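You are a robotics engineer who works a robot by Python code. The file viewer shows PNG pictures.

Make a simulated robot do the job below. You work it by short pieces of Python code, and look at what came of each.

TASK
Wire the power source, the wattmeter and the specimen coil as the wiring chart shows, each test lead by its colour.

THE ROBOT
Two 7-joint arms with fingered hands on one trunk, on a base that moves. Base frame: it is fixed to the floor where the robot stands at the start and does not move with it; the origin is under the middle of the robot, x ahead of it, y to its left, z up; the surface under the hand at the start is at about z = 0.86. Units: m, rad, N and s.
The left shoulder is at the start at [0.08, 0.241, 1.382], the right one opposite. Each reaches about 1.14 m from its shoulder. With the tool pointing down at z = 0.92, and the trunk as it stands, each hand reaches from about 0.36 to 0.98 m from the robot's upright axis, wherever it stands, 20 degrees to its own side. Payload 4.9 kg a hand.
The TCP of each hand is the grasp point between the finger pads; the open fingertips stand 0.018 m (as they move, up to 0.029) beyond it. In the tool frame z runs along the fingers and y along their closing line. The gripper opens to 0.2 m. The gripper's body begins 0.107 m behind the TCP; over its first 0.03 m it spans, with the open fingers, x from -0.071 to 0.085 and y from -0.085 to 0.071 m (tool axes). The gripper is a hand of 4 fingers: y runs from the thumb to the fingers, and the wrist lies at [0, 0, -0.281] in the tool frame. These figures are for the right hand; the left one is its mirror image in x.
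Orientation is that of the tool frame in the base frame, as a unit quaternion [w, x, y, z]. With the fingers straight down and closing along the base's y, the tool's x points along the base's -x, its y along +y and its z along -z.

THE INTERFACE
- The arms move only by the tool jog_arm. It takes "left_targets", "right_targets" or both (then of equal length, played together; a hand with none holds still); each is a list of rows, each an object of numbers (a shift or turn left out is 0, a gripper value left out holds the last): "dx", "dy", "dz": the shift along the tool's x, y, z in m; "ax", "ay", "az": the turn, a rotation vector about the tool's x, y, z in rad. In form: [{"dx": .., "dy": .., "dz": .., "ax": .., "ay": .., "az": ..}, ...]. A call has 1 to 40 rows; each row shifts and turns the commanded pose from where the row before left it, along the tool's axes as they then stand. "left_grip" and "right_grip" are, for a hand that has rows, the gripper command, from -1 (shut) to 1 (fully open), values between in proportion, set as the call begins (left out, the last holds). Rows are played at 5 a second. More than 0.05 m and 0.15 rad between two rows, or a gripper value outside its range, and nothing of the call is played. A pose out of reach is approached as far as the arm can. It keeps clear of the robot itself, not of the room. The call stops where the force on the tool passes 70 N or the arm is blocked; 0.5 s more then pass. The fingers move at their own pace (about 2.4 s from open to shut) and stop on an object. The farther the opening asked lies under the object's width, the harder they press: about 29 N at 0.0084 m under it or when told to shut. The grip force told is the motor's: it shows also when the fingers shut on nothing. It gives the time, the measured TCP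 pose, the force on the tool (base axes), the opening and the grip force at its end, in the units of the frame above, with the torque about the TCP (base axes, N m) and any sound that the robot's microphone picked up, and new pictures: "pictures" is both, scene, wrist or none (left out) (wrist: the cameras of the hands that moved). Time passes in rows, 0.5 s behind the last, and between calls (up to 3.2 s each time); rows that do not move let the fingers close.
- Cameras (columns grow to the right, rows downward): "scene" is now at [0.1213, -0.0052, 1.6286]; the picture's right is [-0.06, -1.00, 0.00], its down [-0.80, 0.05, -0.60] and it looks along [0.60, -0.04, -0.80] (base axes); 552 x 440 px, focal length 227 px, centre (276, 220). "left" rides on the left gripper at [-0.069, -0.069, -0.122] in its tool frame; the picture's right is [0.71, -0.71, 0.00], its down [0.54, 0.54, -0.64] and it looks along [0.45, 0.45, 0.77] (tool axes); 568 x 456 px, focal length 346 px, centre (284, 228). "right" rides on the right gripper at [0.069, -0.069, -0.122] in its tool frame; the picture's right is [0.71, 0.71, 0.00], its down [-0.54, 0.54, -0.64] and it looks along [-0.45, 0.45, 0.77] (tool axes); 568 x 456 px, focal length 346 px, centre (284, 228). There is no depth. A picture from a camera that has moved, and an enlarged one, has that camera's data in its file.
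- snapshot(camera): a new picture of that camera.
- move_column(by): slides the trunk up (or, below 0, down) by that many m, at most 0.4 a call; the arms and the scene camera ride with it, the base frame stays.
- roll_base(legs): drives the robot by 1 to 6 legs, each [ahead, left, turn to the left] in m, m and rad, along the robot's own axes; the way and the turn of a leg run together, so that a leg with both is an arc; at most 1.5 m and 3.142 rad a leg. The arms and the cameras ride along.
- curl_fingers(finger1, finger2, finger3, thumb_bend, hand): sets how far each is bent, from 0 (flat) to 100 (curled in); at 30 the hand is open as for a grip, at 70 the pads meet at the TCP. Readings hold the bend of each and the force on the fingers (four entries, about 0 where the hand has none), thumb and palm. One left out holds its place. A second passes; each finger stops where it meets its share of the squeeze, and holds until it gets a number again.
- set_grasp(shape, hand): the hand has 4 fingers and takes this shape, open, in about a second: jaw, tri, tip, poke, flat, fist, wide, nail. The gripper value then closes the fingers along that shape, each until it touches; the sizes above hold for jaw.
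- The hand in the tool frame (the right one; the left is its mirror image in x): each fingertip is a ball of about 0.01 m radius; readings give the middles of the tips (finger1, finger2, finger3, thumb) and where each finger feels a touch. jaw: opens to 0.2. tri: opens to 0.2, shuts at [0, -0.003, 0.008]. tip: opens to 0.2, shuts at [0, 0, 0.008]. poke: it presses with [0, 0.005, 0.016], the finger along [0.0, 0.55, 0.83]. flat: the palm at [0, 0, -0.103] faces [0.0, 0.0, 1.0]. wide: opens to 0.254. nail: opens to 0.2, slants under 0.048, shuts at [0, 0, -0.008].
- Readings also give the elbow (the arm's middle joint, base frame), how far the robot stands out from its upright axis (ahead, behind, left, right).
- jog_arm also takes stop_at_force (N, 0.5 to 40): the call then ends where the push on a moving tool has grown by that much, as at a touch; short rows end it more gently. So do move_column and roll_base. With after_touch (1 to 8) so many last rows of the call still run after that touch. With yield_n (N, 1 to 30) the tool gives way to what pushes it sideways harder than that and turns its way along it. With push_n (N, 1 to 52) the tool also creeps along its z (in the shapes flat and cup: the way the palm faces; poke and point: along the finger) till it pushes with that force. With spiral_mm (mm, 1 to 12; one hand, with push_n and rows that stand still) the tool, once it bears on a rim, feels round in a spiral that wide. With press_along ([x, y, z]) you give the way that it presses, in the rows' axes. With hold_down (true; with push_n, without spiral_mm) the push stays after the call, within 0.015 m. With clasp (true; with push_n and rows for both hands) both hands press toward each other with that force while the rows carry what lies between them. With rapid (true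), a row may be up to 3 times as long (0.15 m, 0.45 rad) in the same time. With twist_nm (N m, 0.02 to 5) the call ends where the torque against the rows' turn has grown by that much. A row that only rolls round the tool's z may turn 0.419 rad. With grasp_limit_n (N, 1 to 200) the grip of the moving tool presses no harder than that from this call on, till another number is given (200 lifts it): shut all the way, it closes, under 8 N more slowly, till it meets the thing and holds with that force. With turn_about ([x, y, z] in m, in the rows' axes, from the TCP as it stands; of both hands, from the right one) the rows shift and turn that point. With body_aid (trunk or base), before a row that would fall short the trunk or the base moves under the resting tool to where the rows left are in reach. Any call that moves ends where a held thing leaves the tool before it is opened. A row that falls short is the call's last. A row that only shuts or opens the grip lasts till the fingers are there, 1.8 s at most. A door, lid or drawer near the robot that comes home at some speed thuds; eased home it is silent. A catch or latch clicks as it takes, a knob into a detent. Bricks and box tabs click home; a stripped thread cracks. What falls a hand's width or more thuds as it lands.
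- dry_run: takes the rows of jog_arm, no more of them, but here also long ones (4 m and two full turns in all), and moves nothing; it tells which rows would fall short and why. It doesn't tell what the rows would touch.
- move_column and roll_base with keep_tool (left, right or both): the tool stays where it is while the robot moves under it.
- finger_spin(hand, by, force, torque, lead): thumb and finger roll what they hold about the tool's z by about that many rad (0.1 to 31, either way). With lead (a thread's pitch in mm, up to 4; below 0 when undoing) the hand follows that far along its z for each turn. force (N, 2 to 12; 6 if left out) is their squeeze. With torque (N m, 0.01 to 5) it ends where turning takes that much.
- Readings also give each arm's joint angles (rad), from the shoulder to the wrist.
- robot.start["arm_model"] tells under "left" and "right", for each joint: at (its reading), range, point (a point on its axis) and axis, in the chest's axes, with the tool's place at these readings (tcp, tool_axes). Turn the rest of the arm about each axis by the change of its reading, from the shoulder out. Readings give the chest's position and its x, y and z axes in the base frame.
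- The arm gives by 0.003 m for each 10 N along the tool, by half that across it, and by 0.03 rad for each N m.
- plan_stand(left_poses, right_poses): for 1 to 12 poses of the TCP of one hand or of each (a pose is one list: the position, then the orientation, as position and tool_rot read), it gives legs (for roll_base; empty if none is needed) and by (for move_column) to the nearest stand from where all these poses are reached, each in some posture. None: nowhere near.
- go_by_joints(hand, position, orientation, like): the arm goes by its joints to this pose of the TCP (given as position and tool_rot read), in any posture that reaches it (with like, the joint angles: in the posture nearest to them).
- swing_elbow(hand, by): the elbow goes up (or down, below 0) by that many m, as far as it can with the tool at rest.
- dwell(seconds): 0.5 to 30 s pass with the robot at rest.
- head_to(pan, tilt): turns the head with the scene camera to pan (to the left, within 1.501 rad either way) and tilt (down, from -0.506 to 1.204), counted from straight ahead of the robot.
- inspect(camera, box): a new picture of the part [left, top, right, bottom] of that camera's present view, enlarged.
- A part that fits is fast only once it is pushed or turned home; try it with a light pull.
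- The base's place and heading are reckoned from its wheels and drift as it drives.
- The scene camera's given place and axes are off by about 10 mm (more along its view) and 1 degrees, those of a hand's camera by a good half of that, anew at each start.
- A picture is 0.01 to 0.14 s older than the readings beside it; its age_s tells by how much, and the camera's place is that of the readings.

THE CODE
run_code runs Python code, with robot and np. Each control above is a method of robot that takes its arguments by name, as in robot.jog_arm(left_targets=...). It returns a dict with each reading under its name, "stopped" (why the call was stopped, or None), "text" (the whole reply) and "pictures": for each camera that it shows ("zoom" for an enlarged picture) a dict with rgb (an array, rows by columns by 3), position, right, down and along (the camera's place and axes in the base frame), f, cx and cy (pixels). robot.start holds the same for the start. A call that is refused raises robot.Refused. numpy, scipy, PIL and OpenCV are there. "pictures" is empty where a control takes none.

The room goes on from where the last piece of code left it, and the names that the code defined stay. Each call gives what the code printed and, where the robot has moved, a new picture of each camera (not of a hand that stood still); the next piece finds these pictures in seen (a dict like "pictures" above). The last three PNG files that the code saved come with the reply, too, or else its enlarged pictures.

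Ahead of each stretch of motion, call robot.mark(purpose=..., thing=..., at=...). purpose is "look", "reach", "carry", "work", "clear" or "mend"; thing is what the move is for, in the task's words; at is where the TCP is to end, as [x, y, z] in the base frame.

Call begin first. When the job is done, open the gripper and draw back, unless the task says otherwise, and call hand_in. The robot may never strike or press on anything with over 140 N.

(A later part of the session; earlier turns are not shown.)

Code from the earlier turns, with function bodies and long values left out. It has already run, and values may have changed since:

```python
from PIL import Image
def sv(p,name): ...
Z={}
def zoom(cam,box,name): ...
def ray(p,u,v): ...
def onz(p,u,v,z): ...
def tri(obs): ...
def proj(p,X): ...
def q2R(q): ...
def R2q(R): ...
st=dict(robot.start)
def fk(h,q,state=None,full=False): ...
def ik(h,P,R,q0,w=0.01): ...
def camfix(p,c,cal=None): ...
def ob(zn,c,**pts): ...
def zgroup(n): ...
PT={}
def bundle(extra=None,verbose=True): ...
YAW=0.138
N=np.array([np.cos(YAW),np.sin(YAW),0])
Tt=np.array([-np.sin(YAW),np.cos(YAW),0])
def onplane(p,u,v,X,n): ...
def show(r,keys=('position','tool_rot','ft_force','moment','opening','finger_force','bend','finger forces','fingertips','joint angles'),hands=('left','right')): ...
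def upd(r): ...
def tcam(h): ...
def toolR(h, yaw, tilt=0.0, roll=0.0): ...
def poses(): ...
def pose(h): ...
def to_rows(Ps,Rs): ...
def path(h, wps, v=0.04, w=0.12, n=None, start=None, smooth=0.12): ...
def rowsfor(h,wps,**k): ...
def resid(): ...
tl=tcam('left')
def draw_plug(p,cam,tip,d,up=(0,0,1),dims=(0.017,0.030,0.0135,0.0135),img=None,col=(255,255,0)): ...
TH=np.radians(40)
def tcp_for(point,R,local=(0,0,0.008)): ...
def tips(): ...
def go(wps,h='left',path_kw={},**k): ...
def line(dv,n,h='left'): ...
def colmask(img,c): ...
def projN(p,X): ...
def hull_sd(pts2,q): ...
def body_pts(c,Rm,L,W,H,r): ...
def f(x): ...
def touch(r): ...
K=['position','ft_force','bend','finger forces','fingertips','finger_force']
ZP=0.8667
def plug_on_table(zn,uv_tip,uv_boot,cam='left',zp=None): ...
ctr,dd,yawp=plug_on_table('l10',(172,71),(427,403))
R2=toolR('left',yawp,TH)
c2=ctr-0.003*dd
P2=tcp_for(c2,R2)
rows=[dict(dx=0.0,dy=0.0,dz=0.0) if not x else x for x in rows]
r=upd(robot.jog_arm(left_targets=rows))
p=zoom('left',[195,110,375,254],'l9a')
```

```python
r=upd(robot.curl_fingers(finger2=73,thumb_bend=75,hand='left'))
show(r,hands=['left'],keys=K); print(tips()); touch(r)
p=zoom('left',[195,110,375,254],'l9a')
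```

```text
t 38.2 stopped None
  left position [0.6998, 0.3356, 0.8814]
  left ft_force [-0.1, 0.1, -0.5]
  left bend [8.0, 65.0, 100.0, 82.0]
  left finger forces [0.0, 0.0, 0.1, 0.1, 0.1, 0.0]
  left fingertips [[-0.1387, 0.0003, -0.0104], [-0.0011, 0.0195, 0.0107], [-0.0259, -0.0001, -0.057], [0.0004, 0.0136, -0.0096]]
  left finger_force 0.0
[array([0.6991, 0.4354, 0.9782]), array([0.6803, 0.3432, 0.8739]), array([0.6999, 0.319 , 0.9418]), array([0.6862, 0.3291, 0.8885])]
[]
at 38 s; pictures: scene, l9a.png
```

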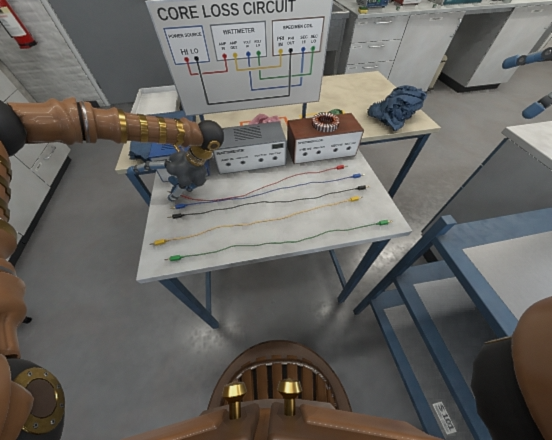

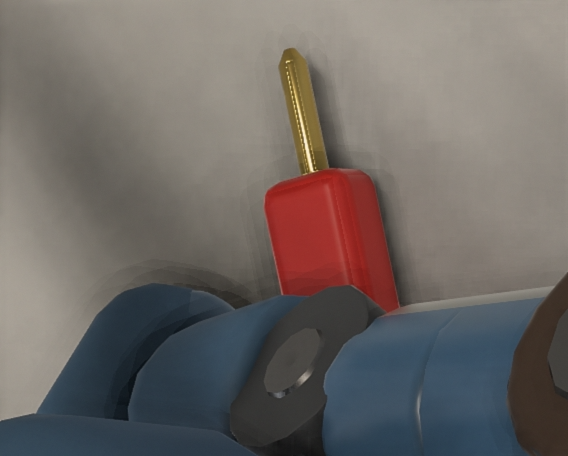

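```python
robot.mark(purpose='mend',thing='red test lead, left plug',at=[0.69,0.335,0.896])
r=upd(robot.jog_arm(left_targets=line(np.array([0,0,0.015])-0.005*N,3)))
r=upd(robot.curl_fingers(finger2=62,thumb_bend=66,hand='left'))
show(r,hands=['left'],keys=K); print(tips()); touch(r)
p=zoom('left',[215,110,395,254],'l12')
```

```text
t 40.2 stopped None
  left position [0.6953, 0.335, 0.8965]
  left ft_force [-0.5, 0.3, 0.3]
  left bend [8.0, 62.0, 100.0, 66.0]
  left finger forces [0.1, 0.0, 0.1, 0.1, 0.0, 0.1]
  left fingertips [[-0.1387, 0.0003, -0.0104], [-0.0008, 0.0294, 0.0091], [-0.0259, -0.0001, -0.057], [-0.0004, -0.0164, 0.0057]]
  left finger_force 0.1
[array([0.6946, 0.4348, 0.9933]), array([0.6659, 0.3414, 0.89  ]), array([0.6954, 0.3184, 0.9569]), array([0.7117, 0.339 , 0.8924])]
[]
at 40 s; pictures: scene, left, l12.png
```

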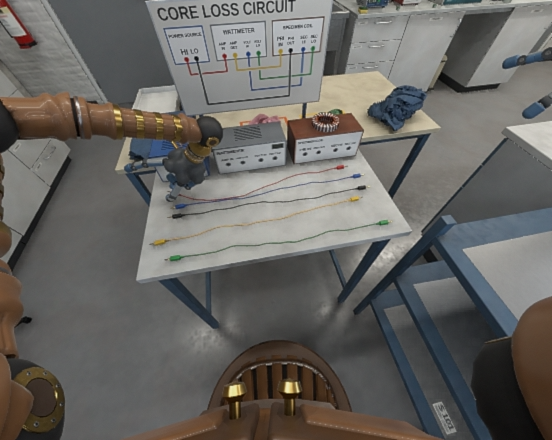

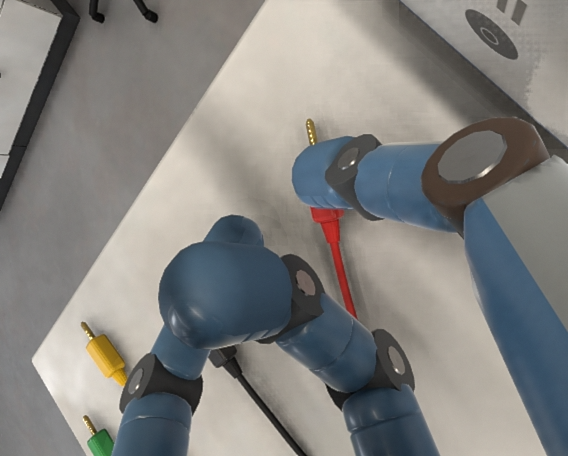

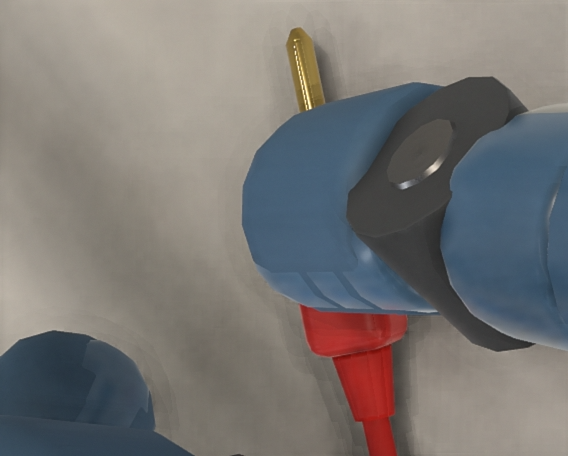

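```python
ctr,dd,yawp=plug_on_table('l12',(298,28),(377,419))
lf=np.array([-dd[1],dd[0],0])
R2=toolR('left',yawp,TH,np.radians(4))
th=ctr-0.003*dd-0.018*lf; th[2]=0.8728
P2=tcp_for(th,R2,st['left_fingertips'][3])
def knuckle_gap(P,R,rad=0.066): return PT['HI']@N-max((P+R@np.array([0,s*rad,-0.052]))@N for s in(-1,1))-0.015
print(P2,'f2',P2+R2@np.array(st['left_fingertips'][1]),'gap',knuckle_gap(P2,R2))
assert knuckle_gap(P2,R2)>0.003
r=go([(P2+[0,0,0.011],R2),(P2,R2)],path_kw=dict(v=0.006,w=0.09))
show(r,hands=['left'],keys=K); print(tips()); touch(r)
p=zoom('left',[195,110,375,254],'l9a')
```

```text
plug [0.7028 0.3384 0.8667] yaw 66.0 len 0.0577 n,t 0.7427 0.2385
[0.7018 0.3312 0.878 ] f2 [0.6772 0.3492 0.8737] gap 0.02110934132663779
rows 9 stopped None err [-0.0002 -0.0011  0.0006] [ 0.001 -0.001 -0.005] F [-0.3, -0.1, -0.5]
t 42.5 stopped None
  left position [0.7016, 0.3301, 0.8786]
  left ft_force [-0.3, -0.1, -0.5]
  left bend [8.0, 62.0, 100.0, 66.0]
  left finger forces [0.0, 0.0, 0.0, 0.0, 0.1, 0.0]
  left fingertips [[-0.1387, 0.0003, -0.0104], [0.0004, 0.0303, 0.0077], [-0.0259, -0.0001, -0.057], [-0.0003, -0.0149, 0.004]]
  left finger_force 0.0
[array([0.7482, 0.4182, 0.9756]), array([0.6756, 0.3469, 0.8745]), array([0.6985, 0.313 , 0.9387]), array([0.7161, 0.3266, 0.8747])]
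[]
at 42 s; pictures: scene, left, l9a.png
```

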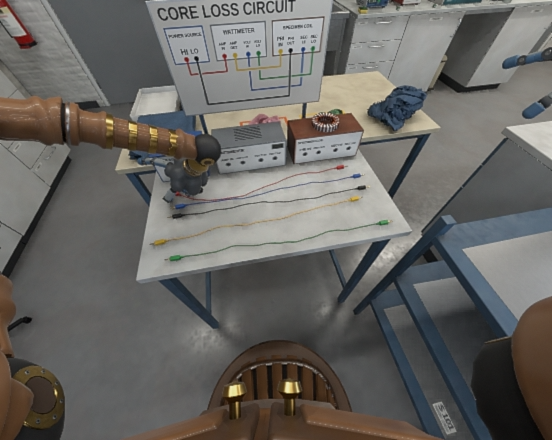

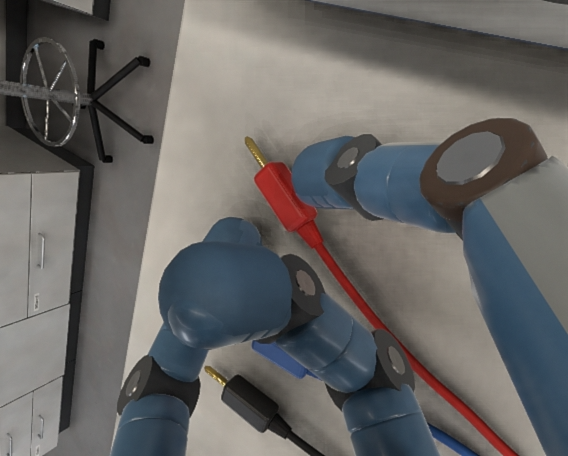

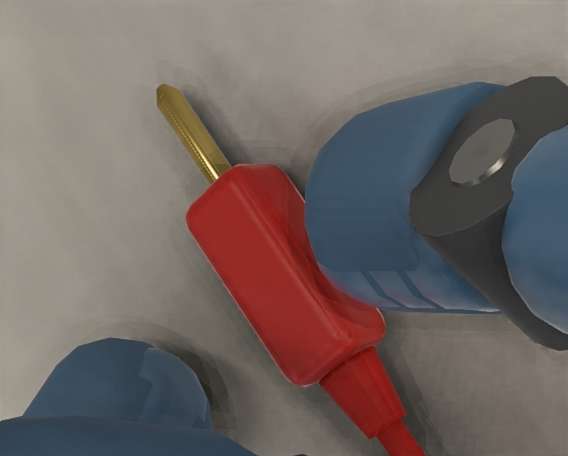

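```python
r=upd(robot.jog_arm(left_targets=line([0,0,-0.002],1)))
show(r,hands=['left'],keys=K); print(tips())
r=upd(robot.curl_fingers(finger2=80,hand='left'))
show(r,hands=['left'],keys=K); print(tips()); touch(r)
p=zoom('left',[195,110,375,254],'l9a')
```

```text
t 43.2 stopped None
  left position [0.7018, 0.331, 0.8781]
  left ft_force [0.1, -0.6, 2.5]
  left bend [8.0, 62.0, 100.0, 67.0]
  left finger forces [0.0, 0.0, 0.0, 0.0, 2.1, 0.0]
  left fingertips [[-0.1387, 0.0003, -0.0104], [0.0004, 0.0303, 0.0077], [-0.0259, -0.0001, -0.057], [0.0003, -0.0163, 0.0056]]
  left finger_force 1.0
[array([0.7479, 0.419 , 0.9755]), array([0.6757, 0.3477, 0.874 ]), array([0.6987, 0.3137, 0.9382]), array([0.7178, 0.3276, 0.8725])]
t 44.5 stopped None
  left position [0.702, 0.3307, 0.8762]
  left ft_force [0.0, 0.3, -0.3]
  left bend [8.0, 70.0, 100.0, 65.0]
  left finger forces [0.1, 1.3, 0.1, 0.1, 1.2, 0.1]
  left fingertips [[-0.1387, 0.0003, -0.0104], [-0.0005, 0.0159, 0.003], [-0.0259, -0.0001, -0.057], [0.0003, -0.0136, 0.0009]]
  left finger_force 1.2
[array([0.7482, 0.4187, 0.9735]), array([0.6883, 0.3393, 0.8753]), array([0.6989, 0.3134, 0.9363]), array([0.7145, 0.3255, 0.8744])]
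['left_touch: [-, [0.0005, 0.0072, 0.0033], -, [0.0005, -0.0059, 0.0026]]']
at 45 s; pictures: scene, l9a.png
```

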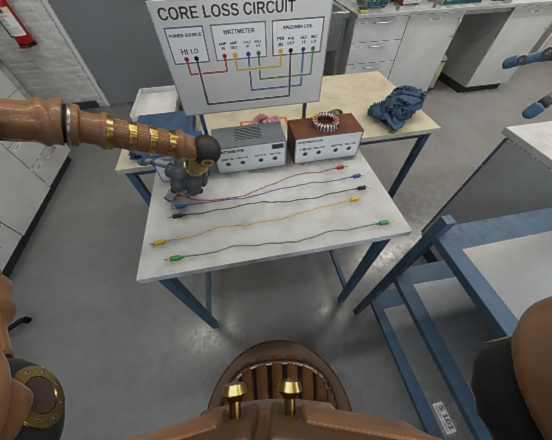

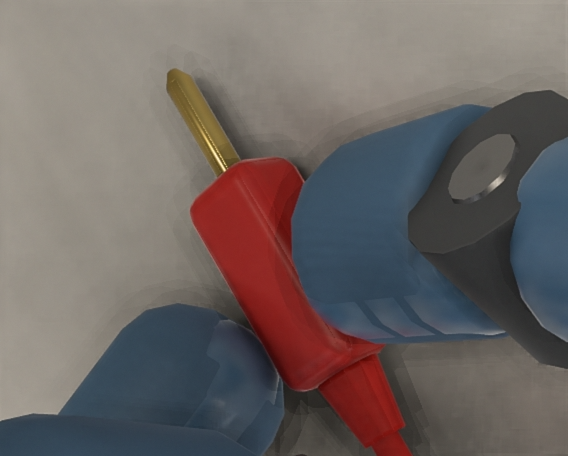

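```python
robot.mark(purpose='carry',thing='red test lead, left plug',at=[0.752,0.333,0.908])
r=upd(robot.jog_arm(left_targets=line([0,0,0.008],4)))
show(r,hands=['left'],keys=K); print(tips()); touch(r)
p=zoom('left',[195,110,375,254],'l9a')
```

```text
t 45.8 stopped None
  left position [0.7012, 0.3309, 0.8831]
  left ft_force [-0.5, 0.6, -0.5]
  left bend [8.0, 69.0, 100.0, 87.0]
  left finger forces [0.0, 6.1, 0.0, 0.0, 6.4, 0.0]
  left fingertips [[-0.1387, 0.0003, -0.0104], [0.0021, 0.0182, 0.0043], [-0.0259, -0.0001, -0.057], [-0.0004, -0.0089, -0.0013]]
  left finger_force 6.1
[array([0.7474, 0.4189, 0.9804]), array([0.6848, 0.3395, 0.8797]), array([0.6981, 0.3136, 0.9432]), array([0.7092, 0.3268, 0.8837])]
['left_touch: [-, [0.0034, 0.0111, 0.0045], -, [0.0014, -0.0034, 0.0034]]']
at 46 s; pictures: scene, left, l9a.png
```

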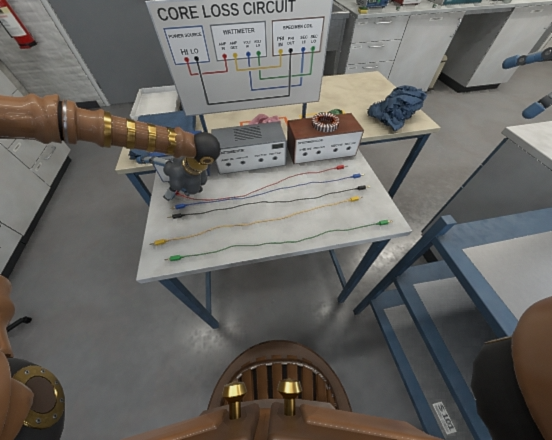

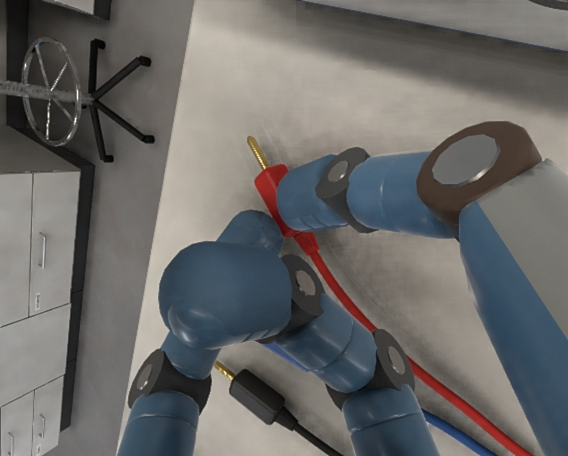

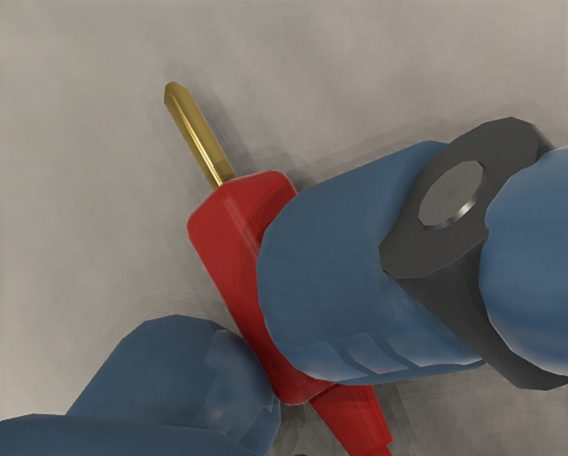

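```python
def pinch_local(): 
    t=np.array(st['left_fingertips']); return (t[1]+t[3])/2
P,R=pose('left'); pl=pinch_local(); c0=P+R@pl
R3=toolR('left',YAW+np.radians(4),TH,np.radians(4)); c3=PT['HI']-0.062*N; c3[2]=0.908
Rm=toolR('left',np.radians(58),TH,np.radians(4)); cm=c0+0.2*(c3-c0); cm[2]=0.91
r=go([(tcp_for(cm,Rm,pl),Rm),(tcp_for(c3,R3,pl),R3)],path_kw=dict(v=0.012,w=0.10))
show(r,hands=['left'],keys=K); print(tips()); touch(r)
p=zoom('left',[185,60,405,237],'l13')
zoom('right',[325,268,385,316],'r13')
```

```text
rows 13 stopped stopped in row 6 (left hand): the held thing left the tool; the commanded pose is now the measured one err [-0.0096  0.0052  0.002 ] [0.007 0.    0.698] F [0.7, -1.5, 0.3]
t 47.4 stopped stopped in row 6 (left hand): the held thing left the tool; the commanded pose is now the measured one
  left position [0.708, 0.3295, 0.9114]
  left ft_force [0.7, -1.5, 0.3]
  left bend [8.0, 73.0, 100.0, 66.0]
  left finger forces [0.1, 0.0, 0.1, 0.0, 0.0, 0.0]
  left fingertips [[-0.1387, 0.0003, -0.0104], [0.0018, 0.0088, -0.0005], [-0.0259, -0.0001, -0.057], [0.0002, -0.0145, 0.0043]]
  left finger_force 0.2
[array([0.7748, 0.4033, 1.0086]), array([0.7   , 0.3336, 0.9113]), array([0.7012, 0.3133, 0.9715]), array([0.7208, 0.3228, 0.9069])]
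[]
at 47 s; pictures: scene, left, l13.png, r13.png
```

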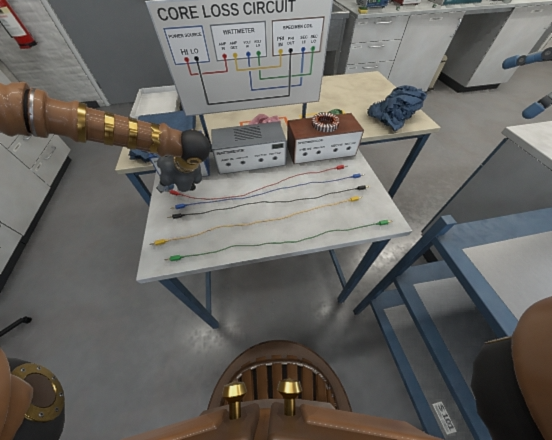

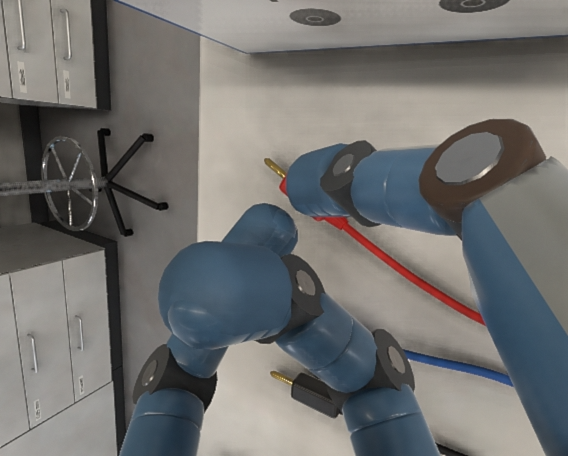

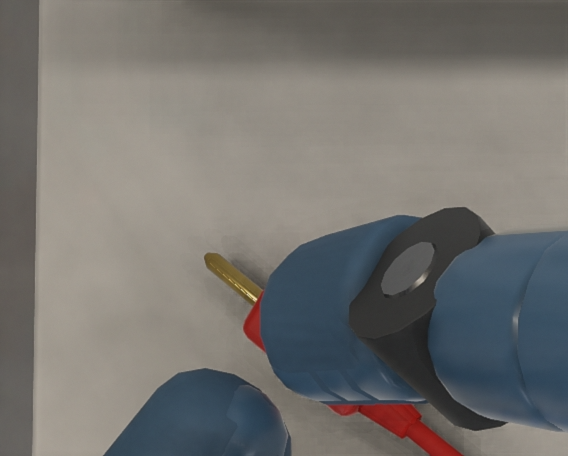

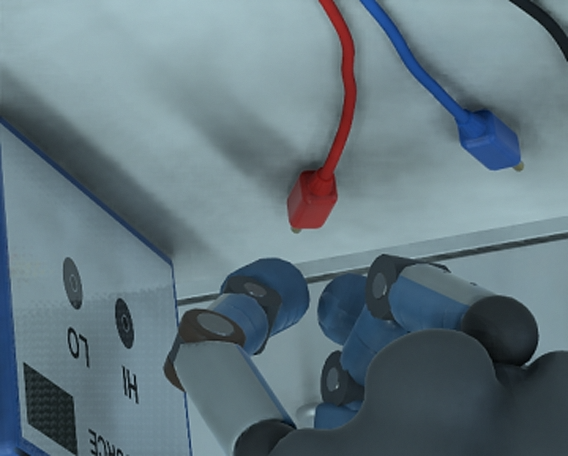

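```python
ctr,dd,yawp=plug_on_table('l13',(207,256),(412,427))
robot.mark(purpose='mend',thing='red test lead, left plug',at=[float(ctr[0]),float(ctr[1]),0.877])
r=upd(robot.curl_fingers(finger2=62,hand='left'))
show(r,hands=['left'],keys=K)
def grasp_pose(ctr,yawp,fwd=0.002,roll=3,h=0.8735,gap=0.018,tilt=None):
    dd=np.array([np.cos(yawp),np.sin(yawp),0]); lf=np.array([-dd[1],dd[0],0])
    R=toolR('left',yawp,tilt or TH,np.radians(roll)); th=ctr+fwd*dd-gap*lf; th[2]=h
    return tcp_for(th,R,st['left_fingertips'][3]),R
P2,R2=grasp_pose(ctr,yawp); print(P2,'gap',knuckle_gap(P2,R2))
```

```text
plug [0.7069 0.3407 0.8667] yaw 68.9 len 0.0568 n,t 0.747 0.2402
t 48.4 stopped None
  left position [0.7065, 0.3292, 0.9113]
  left ft_force [0.9, 0.3, -0.2]
  left bend [8.0, 62.0, 100.0, 68.0]
  left finger forces [0.1, 0.1, 0.0, 0.0, 0.1, 0.1]
  left fingertips [[-0.1387, 0.0003, -0.0104], [-0.0004, 0.0298, 0.0086], [-0.0259, -0.0001, -0.057], [-0.0002, -0.0178, 0.007]]
  left finger_force 0.1
[0.7064 0.338  0.8797] gap 0.01297881461756313
at 48 s; pictures: scene
```

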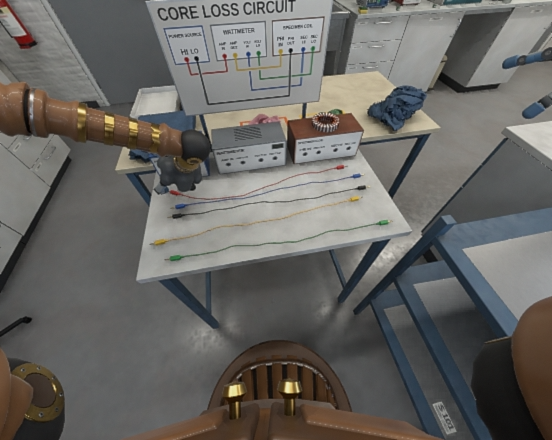

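```python
P2,R2=grasp_pose(ctr,yawp,h=0.8725)
r=go([(P2+[0,0,0.016],R2),(P2,R2)],path_kw=dict(v=0.007,w=0.09))
show(r,hands=['left'],keys=K); print(tips()); touch(r)
p=zoom('left',[195,110,375,254],'l9a')
```

```text
rows 8 stopped None err [ 0.0006 -0.0001  0.001 ] [-0.001 -0.001  0.002] F [0.4, 0.1, 0.8]
t 50.3 stopped None
  left position [0.707, 0.3379, 0.8797]
  left ft_force [0.4, 0.1, 0.8]
  left bend [8.0, 62.0, 100.0, 68.0]
  left finger forces [0.1, 0.0, 0.0, 0.0, 0.1, 0.0]
  left fingertips [[-0.1387, 0.0003, -0.0104], [-0.0004, 0.0298, 0.0086], [-0.0259, -0.0001, -0.057], [-0.0002, -0.0178, 0.007]]
  left finger_force 0.1
[array([0.747 , 0.4293, 0.9766]), array([0.681 , 0.3541, 0.8749]), array([0.7039, 0.3211, 0.9399]), array([0.725 , 0.336 , 0.8736])]
[]
at 50 s; pictures: scene, left, l9a.png
```

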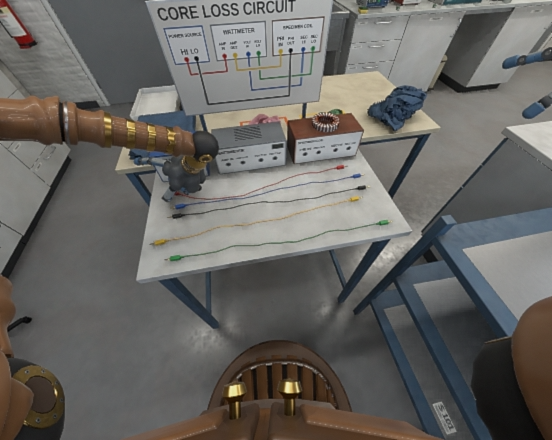

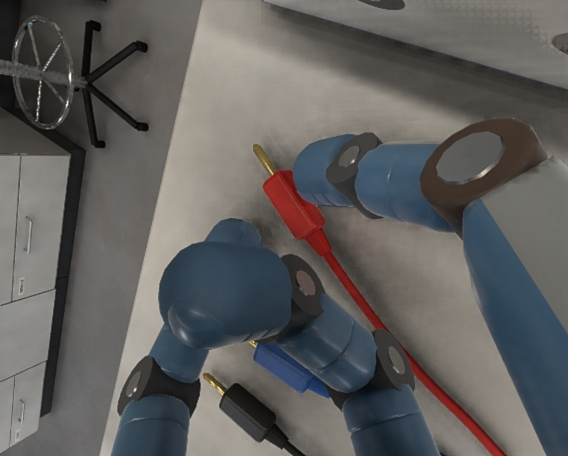

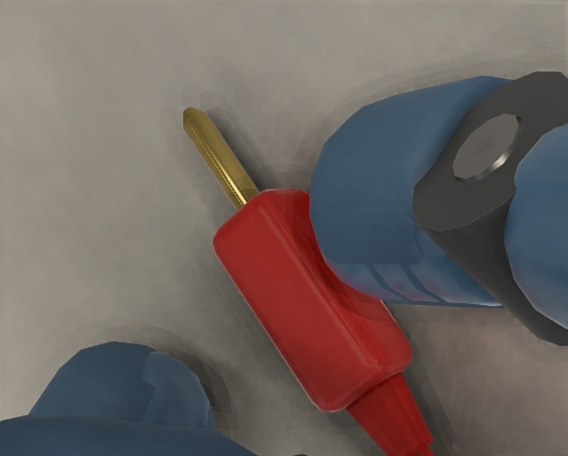

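```python
Z0=dict(dx=0.0,dy=0.0,dz=0.0)
r=upd(robot.curl_fingers(finger2=80,hand='left'))
show(r,hands=['left'],keys=K); touch(r)
P,R=pose('left'); dn=R.T@np.array([0,0,-1.])
r=upd(robot.jog_arm(left_targets=[Z0]*7,push_n=3,press_along=[float(v) for v in dn]))
show(r,hands=['left'],keys=K); print(tips()); touch(r)
p=zoom('left',[195,110,375,254],'l9a')
```

```text
t 51.6 stopped None
  left position [0.7078, 0.337, 0.8792]
  left ft_force [0.1, -0.5, 0.5]
  left bend [8.0, 74.0, 100.0, 65.0]
  left finger forces [0.0, 8.1, 0.0, 0.1, 6.9, 0.0]
  left fingertips [[-0.1387, 0.0003, -0.0104], [-0.0009, 0.0046, -0.0013], [-0.0259, -0.0001, -0.057], [0.0001, -0.0189, 0.0061]]
  left finger_force 7.4
['left_touch: [-, [0.001, 0.0014, 0.0072], -, [0.0011, -0.0119, 0.0072]]']
t 53.4 stopped None
  left position [0.7067, 0.3379, 0.8794]
  left ft_force [0.5, -1.0, 4.2]
  left bend [8.0, 72.0, 100.0, 66.0]
  left finger forces [0.0, 13.3, 0.0, 0.2, 11.4, 0.1]
  left fingertips [[-0.1387, 0.0003, -0.0104], [-0.0009, 0.0083, 0.0017], [-0.0259, -0.0001, -0.057], [0.0012, -0.0126, 0.0024]]
  left finger_force 12.3
[array([0.7465, 0.4295, 0.9762]), array([0.6996, 0.3425, 0.8791]), array([0.7036, 0.3213, 0.9397]), array([0.7186, 0.334 , 0.8762])]
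['left_touch: [-, [0.0011, 0.0051, 0.0108], -, [0.0015, -0.0079, 0.0079]]']
at 53 s; pictures: scene, l9a.png
```

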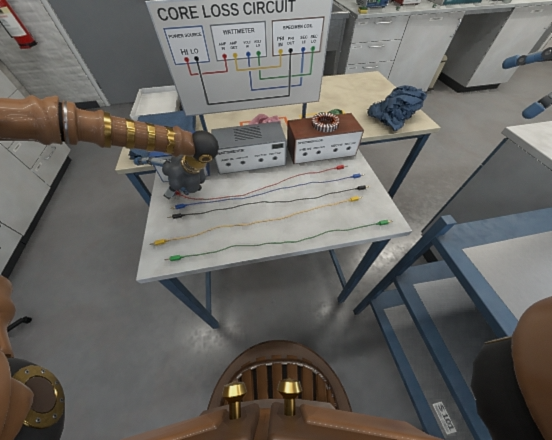

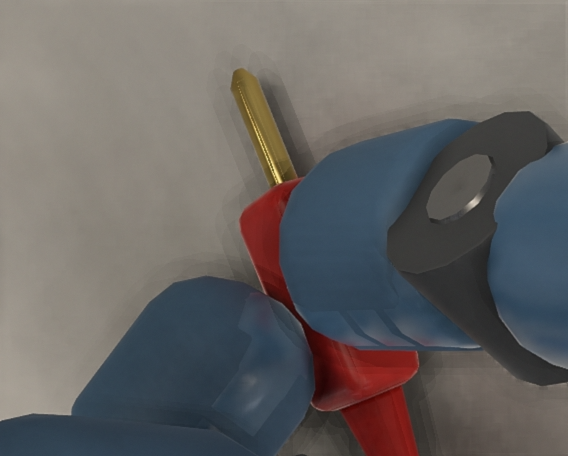

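```python
def zoom_at(cam,X,half,name):
    p=robot.snapshot(camera=cam)['pictures'][cam]; u,v=proj(camfix(p,cam),X); W=p['rgb'].shape[1];H=p['rgb'].shape[0]; hv=half*H/W
    u=np.clip(u,half,W-half); v=np.clip(v,hv,H-hv)
    return zoom(cam,[int(round(u-half)),int(round(v-hv)),int(round(u+half)),int(round(v+hv))],name)
X=(tips()[1]+tips()[3])/2
p=zoom_at('right',X,22,'rz'); Image.fromarray(p['rgb']).rotate(180).save('rz.png')
zoom_at('scene',X,25,'sz')
```

```text
at 53 s; pictures: rz.png, sz.png
```

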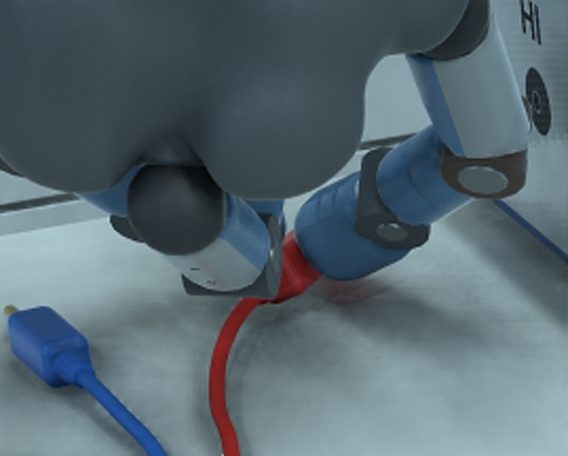

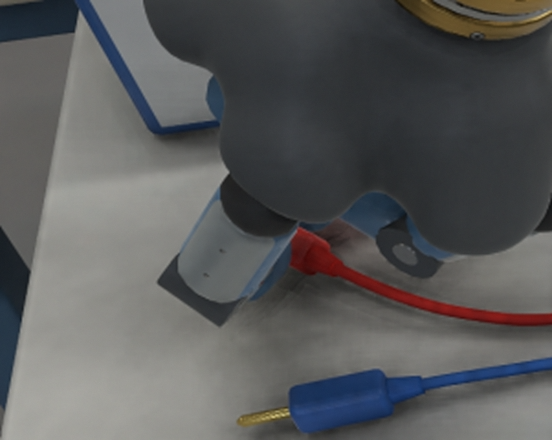

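```python
r=upd(robot.curl_fingers(finger2=60,hand='left'))
show(r,hands=['left'],keys=K); touch(r)
p=zoom('left',[205,95,385,239],'l14')
```

```text
t 54.7 stopped None
  left position [0.7058, 0.3373, 0.8789]
  left ft_force [-0.1, 0.6, 0.3]
  left bend [8.0, 62.0, 100.0, 66.0]
  left finger forces [0.1, 0.1, 0.0, 0.0, 0.0, 0.1]
  left fingertips [[-0.1387, 0.0003, -0.0104], [-0.001, 0.0328, 0.0043], [-0.0259, -0.0001, -0.057], [0.0005, -0.017, 0.0052]]
  left finger_force 0.1
[]
at 55 s; pictures: scene, l14.png
```

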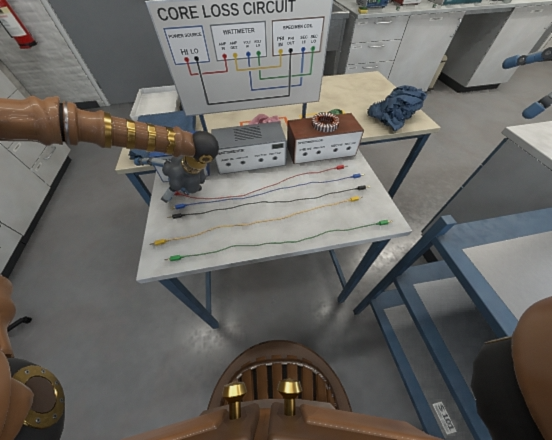

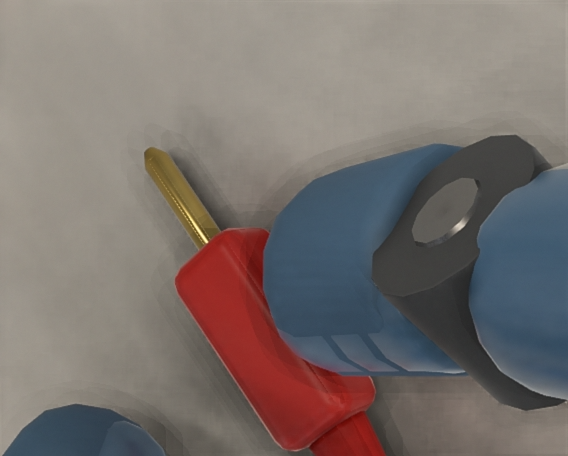

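```python
def press_down(n=3,rows=6):
    P,R=pose('left'); dn=R.T@np.array([0,0,-1.])
    return upd(robot.jog_arm(left_targets=[Z0]*rows,push_n=n,press_along=[float(v) for v in dn]))
r=press_down(3.5,6)
show(r,hands=['left'],keys=K); print(tips()); touch(r)
r=upd(robot.curl_fingers(finger2=71,hand='left'))
show(r,hands=['left'],keys=K); print(tips()); touch(r)
p=zoom('left',[195,110,375,254],'l9a')
```

```text
t 56.4 stopped None
  left position [0.706, 0.3375, 0.8774]
  left ft_force [-0.6, -0.5, 3.9]
  left bend [8.0, 60.0, 100.0, 67.0]
  left finger forces [0.1, 3.0, 0.0, 0.1, 1.4, 0.0]
  left fingertips [[-0.1387, 0.0003, -0.0104], [-0.0011, 0.0346, 0.0082], [-0.0259, -0.0001, -0.057], [0.0001, -0.0155, 0.0045]]
  left finger_force 2.3
[array([0.746 , 0.4287, 0.9744]), array([0.6756, 0.3557, 0.8736]), array([0.703 , 0.3206, 0.9376]), array([0.7213, 0.3347, 0.8731])]
['left_touch: [-, [0.0047, 0.0326, 0.0189], -, [0.0059, -0.014, 0.0167]]']
t 57.7 stopped None
  left position [0.7056, 0.3378, 0.8775]
  left ft_force [-2.1, -0.8, 4.6]
  left bend [8.0, 63.0, 100.0, 66.0]
  left finger forces [0.1, 4.7, 0.1, 0.0, 0.0, 0.0]
  left fingertips [[-0.1387, 0.0003, -0.0104], [-0.0023, 0.0246, 0.0089], [-0.0259, -0.0001, -0.057], [-0.0004, -0.0144, 0.0028]]
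  left finger_force 1.9
[array([0.7457, 0.4289, 0.9746]), array([0.6851, 0.3537, 0.8735]), array([0.7027, 0.3208, 0.9377]), array([0.7197, 0.3347, 0.8748])]
['left_touch: [-, [0.0038, 0.0239, 0.0196], -, -]']
at 58 s; pictures: scene, l9a.png
```

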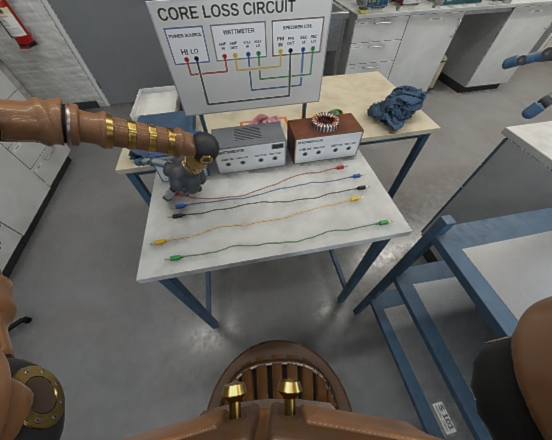

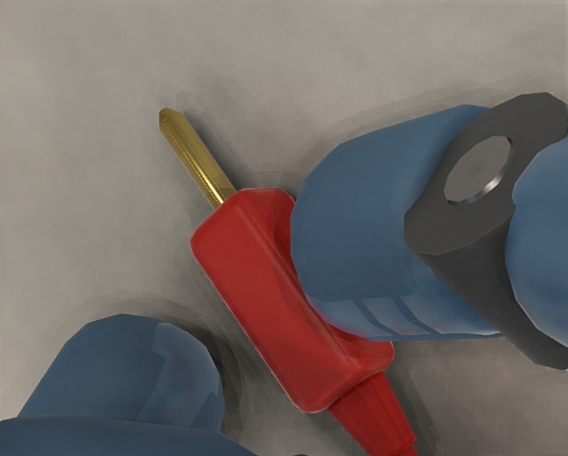

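```python
r=upd(robot.dwell(seconds=1.2))
show(r,hands=['left'],keys=K); print(tips()); touch(r)
p=zoom('left',[195,110,375,254],'l9a')
```

```text
t 58.9 stopped None
  left position [0.7058, 0.3376, 0.8779]
  left ft_force [-1.8, 0.2, 6.0]
  left bend [8.0, 65.0, 100.0, 67.0]
  left finger forces [0.0, 3.1, 0.1, 0.0, 2.8, 0.0]
  left fingertips [[-0.1387, 0.0003, -0.0104], [-0.0022, 0.0214, 0.0097], [-0.0259, -0.0001, -0.057], [-0.0001, -0.0152, 0.0049]]
  left finger_force 3.5
[array([0.7458, 0.4288, 0.9749]), array([0.6884, 0.3528, 0.873 ]), array([0.7028, 0.3207, 0.9381]), array([0.721 , 0.3353, 0.8734])]
['left_touch: [-, [0.0036, 0.0198, 0.0207], -, [0.0061, -0.0137, 0.0174]]']
at 59 s; pictures: scene, l9a.png
```

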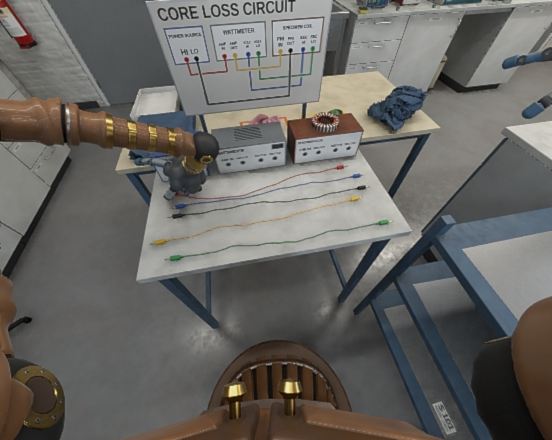

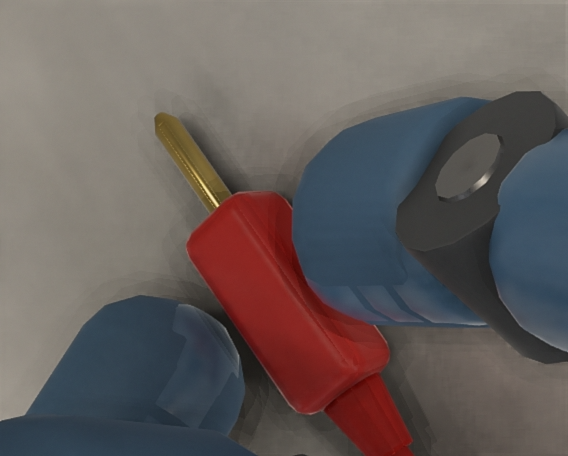

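```python
r=upd(robot.jog_arm(left_targets=line([0,0,0.0015],1)+[Z0]*3))
show(r,hands=['left'],keys=K); print(tips()); touch(r)
p=zoom('left',[195,110,375,254],'l9a')
```

```text
t 59.7 stopped stopped in row 2 (left hand): the held thing left the tool; the commanded pose is now the measured one
  left position [0.7059, 0.3375, 0.8776]
  left ft_force [-1.8, 0.4, 5.0]
  left bend [8.0, 68.0, 100.0, 67.0]
  left finger forces [0.0, 2.5, 0.0, 0.0, 2.1, 0.1]
  left fingertips [[-0.1387, 0.0003, -0.0104], [-0.0021, 0.0146, 0.0086], [-0.0259, -0.0001, -0.057], [-0.0007, -0.0176, 0.0059]]
  left finger_force 2.5
[array([0.7459, 0.4289, 0.9745]), array([0.6946, 0.3495, 0.8731]), array([0.7028, 0.3207, 0.9378]), array([0.7237, 0.3353, 0.8726])]
['left_touch: [-, [0.003, 0.0118, 0.0188], -, [0.0046, -0.0151, 0.016]]']
at 60 s; pictures: scene, l9a.png
```

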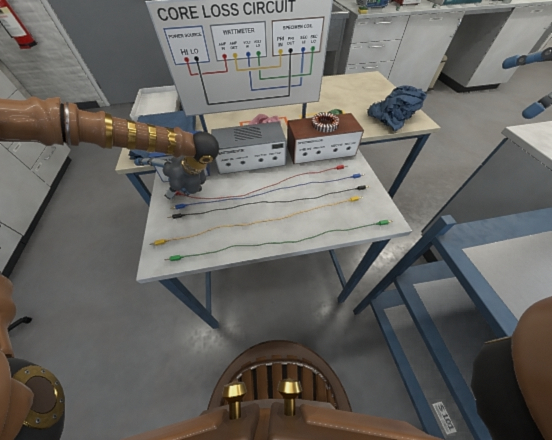

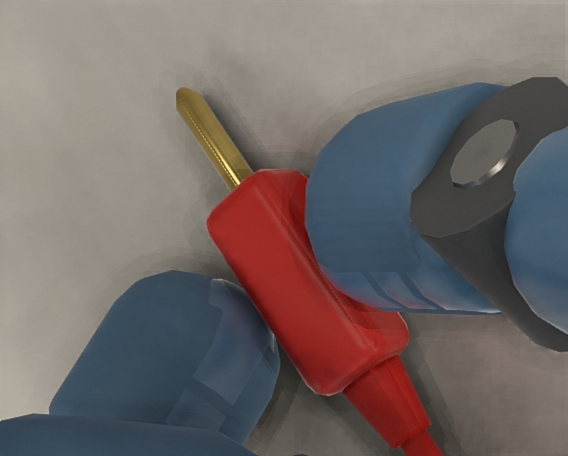

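```python
r=upd(robot.curl_fingers(finger2=70,thumb_bend=70,hand='left'))
show(r,hands=['left'],keys=K); print(tips()); touch(r)
p=zoom('left',[195,110,375,254],'l9a')
```

```text
t 61.1 stopped None
  left position [0.7056, 0.3369, 0.8822]
  left ft_force [-1.1, -0.1, 12.1]
  left bend [8.0, 66.0, 100.0, 72.0]
  left finger forces [0.0, 10.3, 0.0, 0.1, 13.8, 0.1]
  left fingertips [[-0.1387, 0.0003, -0.0104], [0.0014, 0.0151, 0.0103], [-0.0259, -0.0001, -0.057], [0.0001, -0.0136, 0.011]]
  left finger_force 11.7
[array([0.7455, 0.4281, 0.9794]), array([0.6932, 0.3477, 0.8741]), array([0.7023, 0.3201, 0.9424]), array([0.7204, 0.3387, 0.8731])]
['left_touch: [-, [0.0031, 0.0091, 0.0154], -, [0.0034, -0.0101, 0.0161]]']
at 61 s; pictures: scene, left, l9a.png
```

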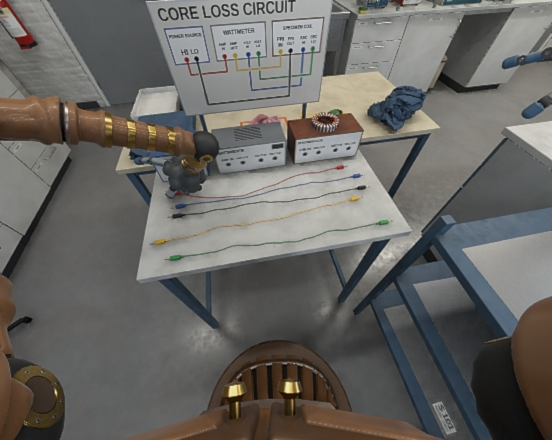

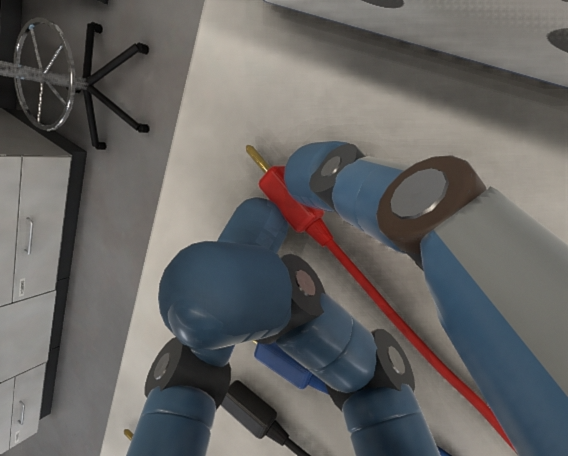

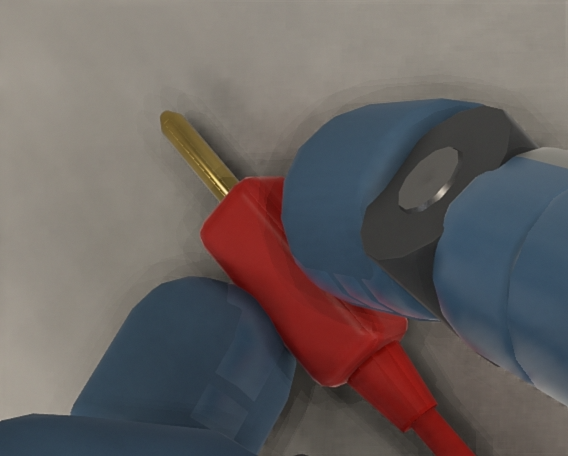

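```python
robot.mark(purpose='carry',thing='red test lead, left plug',at=[0.715,0.33,0.912])
r=upd(robot.jog_arm(left_targets=line([0,0,0.016],6)+[Z0]*2))
show(r,hands=['left'],keys=K); print(tips()); touch(r)
p=zoom('left',[195,110,375,254],'l9a')
```

```text
t 63.3 stopped None
  left position [0.7067, 0.3382, 0.8936]
  left ft_force [0.0, 0.4, -0.3]
  left bend [8.0, 73.0, 100.0, 70.0]
  left finger forces [0.0, 0.6, 0.0, 0.0, 0.0, 0.1]
  left fingertips [[-0.1387, 0.0003, -0.0104], [0.0164, 0.0013, 0.0034], [-0.0259, -0.0001, -0.057], [-0.0004, -0.0076, 0.0061]]
  left finger_force 0.2
[array([0.7464, 0.4297, 0.9906]), array([0.7012, 0.3292, 0.8805]), array([0.7036, 0.3214, 0.9538]), array([0.7151, 0.3395, 0.8888])]
['left_touch: [-, [0.0162, -0.0017, 0.0109], -, -]']
at 63 s; pictures: scene, left, l9a.png
```

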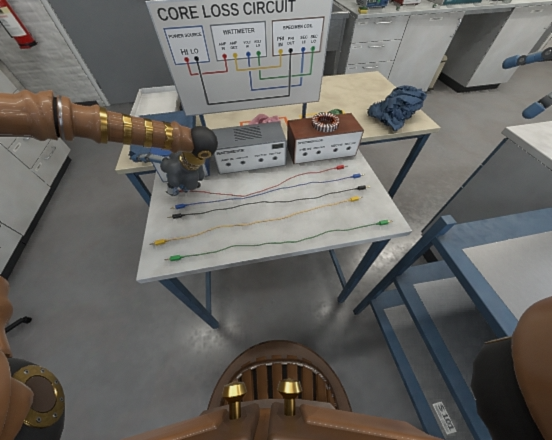

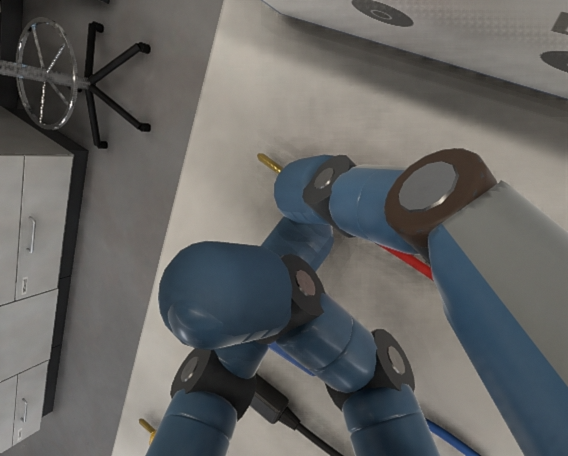

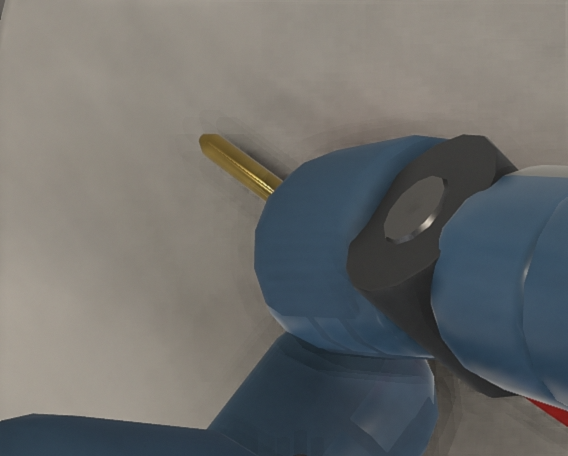

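```python
P,R=pose('left')
Pu=P-0.02*N; Pu[2]=1.025
robot.mark(purpose='mend',thing='red test lead, left plug',at=list(map(float,Pu)))
r=go([(P+[0,0,0.02],R),(Pu,R)],path_kw=dict(v=0.03))
r=upd(robot.set_grasp(shape='nail',hand='left'))
show(r,hands=['left'],keys=K+['opening','shape'])
r=upd(robot.jog_arm(left_targets=[Z0],left_grip=-0.73))
show(r,hands=['left'],keys=K+['opening','shape'])
```

```text
rows 7 stopped None err [-0.0012  0.0003 -0.0018] [-0.002  0.    -0.004] F [-0.4, 0.9, 0.0]
t 66.2 stopped None
  left position [0.687, 0.3351, 1.024]
  left ft_force [-0.1, -0.1, 0.7]
  left bend [0.0, 31.0, 14.0, 32.0]
  left finger forces [0.1, 0.0, 0.0, 0.0, 0.0, 0.1]
  left fingertips [[-0.1451, 0.0, -0.0121], [0.0011, 0.1069, 0.0096], [0.1335, 0.0001, -0.0028], [-0.0002, -0.1042, 0.0109]]
  left finger_force 0.0
  left opening 0.1894
  left shape nail
t 69.9 stopped None
  left position [0.687, 0.3352, 1.0239]
  left ft_force [-0.3, -0.4, -0.2]
  left bend [0.0, 71.0, 0.0, 60.0]
  left finger forces [0.1, 0.1, 0.1, 0.0, 0.0, 0.0]
  left fingertips [[-0.1461, 0.0, -0.0129], [-0.0003, 0.0212, -0.0083], [0.1461, 0.0, -0.0149], [0.0003, -0.0236, -0.0085]]
  left finger_force 0.1
  left opening 0.0263
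  left shape nail
at 70 s; pictures: scene, left
```

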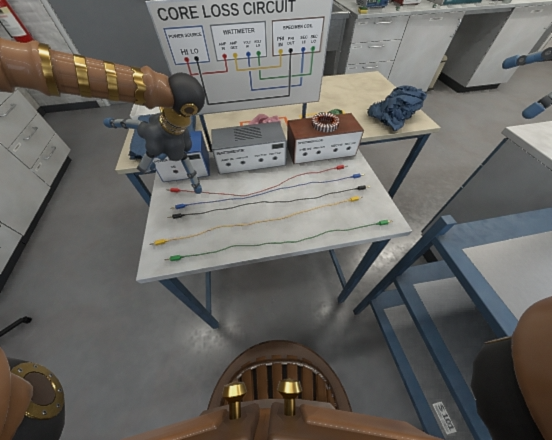

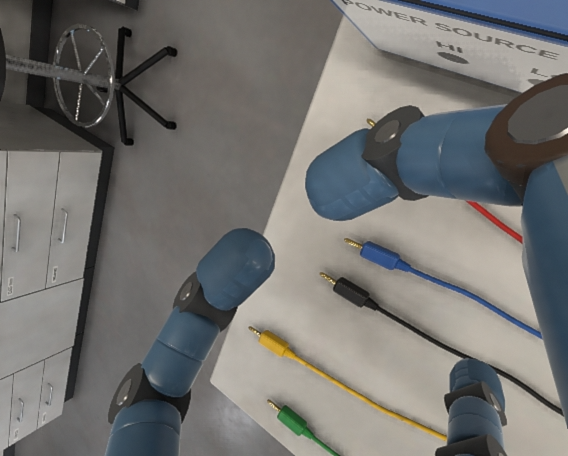

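```python
tlc=camfix(tl,'left')
print('thumb DIP,PIP',[onplane(tlc,*uv,np.array([-0.012,0,0]),np.array([1.,0,0])) for uv in [(386,131),(547,112)]])
r=upd(robot.curl_fingers(finger3=100,hand='left'))
show(r,hands=['left'],keys=K+['opening','shape'])
TH=np.radians(37.5)
R2=toolR('left',np.radians(75),TH); c=0.735*N+0.24*Tt; c[2]=0.96
r=go([(tcp_for(c,R2,(0,0,-0.0085)),R2)],path_kw=dict(n=12))
show(r,hands=['left'],keys=K+['opening','shape']); touch(r)
```

```text
thumb DIP,PIP [array([-0.012 , -0.0507, -0.0202]), array([-0.012 , -0.075 , -0.0507])]
t 71.2 stopped None
  left position [0.6869, 0.3352, 1.0239]
  left ft_force [0.5, 0.0, 0.4]
  left bend [0.0, 71.0, 33.0, 60.0]
  left finger forces [0.0, 0.1, 0.0, 0.0, 0.1, 0.0]
  left fingertips [[-0.1457, -0.0008, -0.0138], [0.0001, 0.0225, -0.0087], [0.1033, 0.0001, 0.0113], [0.0003, -0.0236, -0.0085]]
  left finger_force 0.0
  left opening 0.1334
  left shape fingers
rows 12 stopped None err [ 0.0003 -0.      0.0006] [ 0.006 -0.     0.   ] F [-0.2, 0.3, -0.9]
t 74.1 stopped None
  left position [0.6966, 0.3438, 0.9539]
  left ft_force [-0.2, 0.3, -0.9]
  left bend [0.0, 71.0, 92.0, 58.0]
  left finger forces [0.1, 0.0, 0.1, 0.0, 0.0, 0.0]
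  left fingertips [[-0.1457, -0.0008, -0.0138], [0.0001, 0.0225, -0.0087], [-0.0245, -0.0003, -0.0379], [0.0003, -0.0236, -0.0085]]
  left finger_force 0.0
  left opening 0.1332
  left shape fingers
[]
at 74 s; pictures: scene, left
```

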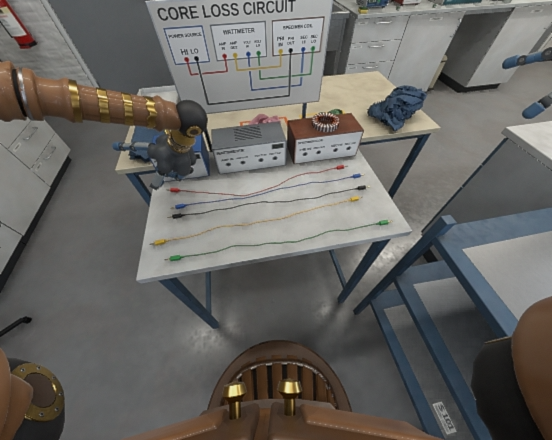

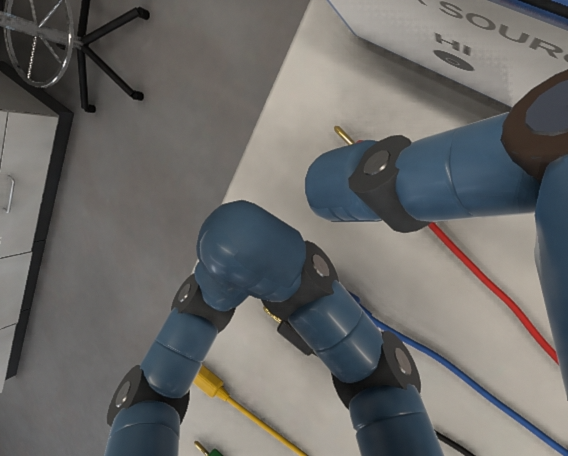

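```python
zoom('left',[310,105,470,233],'l15')
X=np.array([0.707,0.34,0.867])
zoom_at('scene',X,25,'sz'); zoom_at('right',X,22,'rz')
tlc=camfix(tl,'left')
print('thumb DIP,PIP',[onplane(tlc,*uv,np.array([-0.012,0,0]),np.array([1.,0,0])) for uv in [(376,161),(558,102)]])
```

```text
thumb DIP,PIP [array([-0.012 , -0.0452, -0.0294]), array([-0.012 , -0.0771, -0.0501])]
at 74 s; pictures: l15.png, sz.png, rz.png
```

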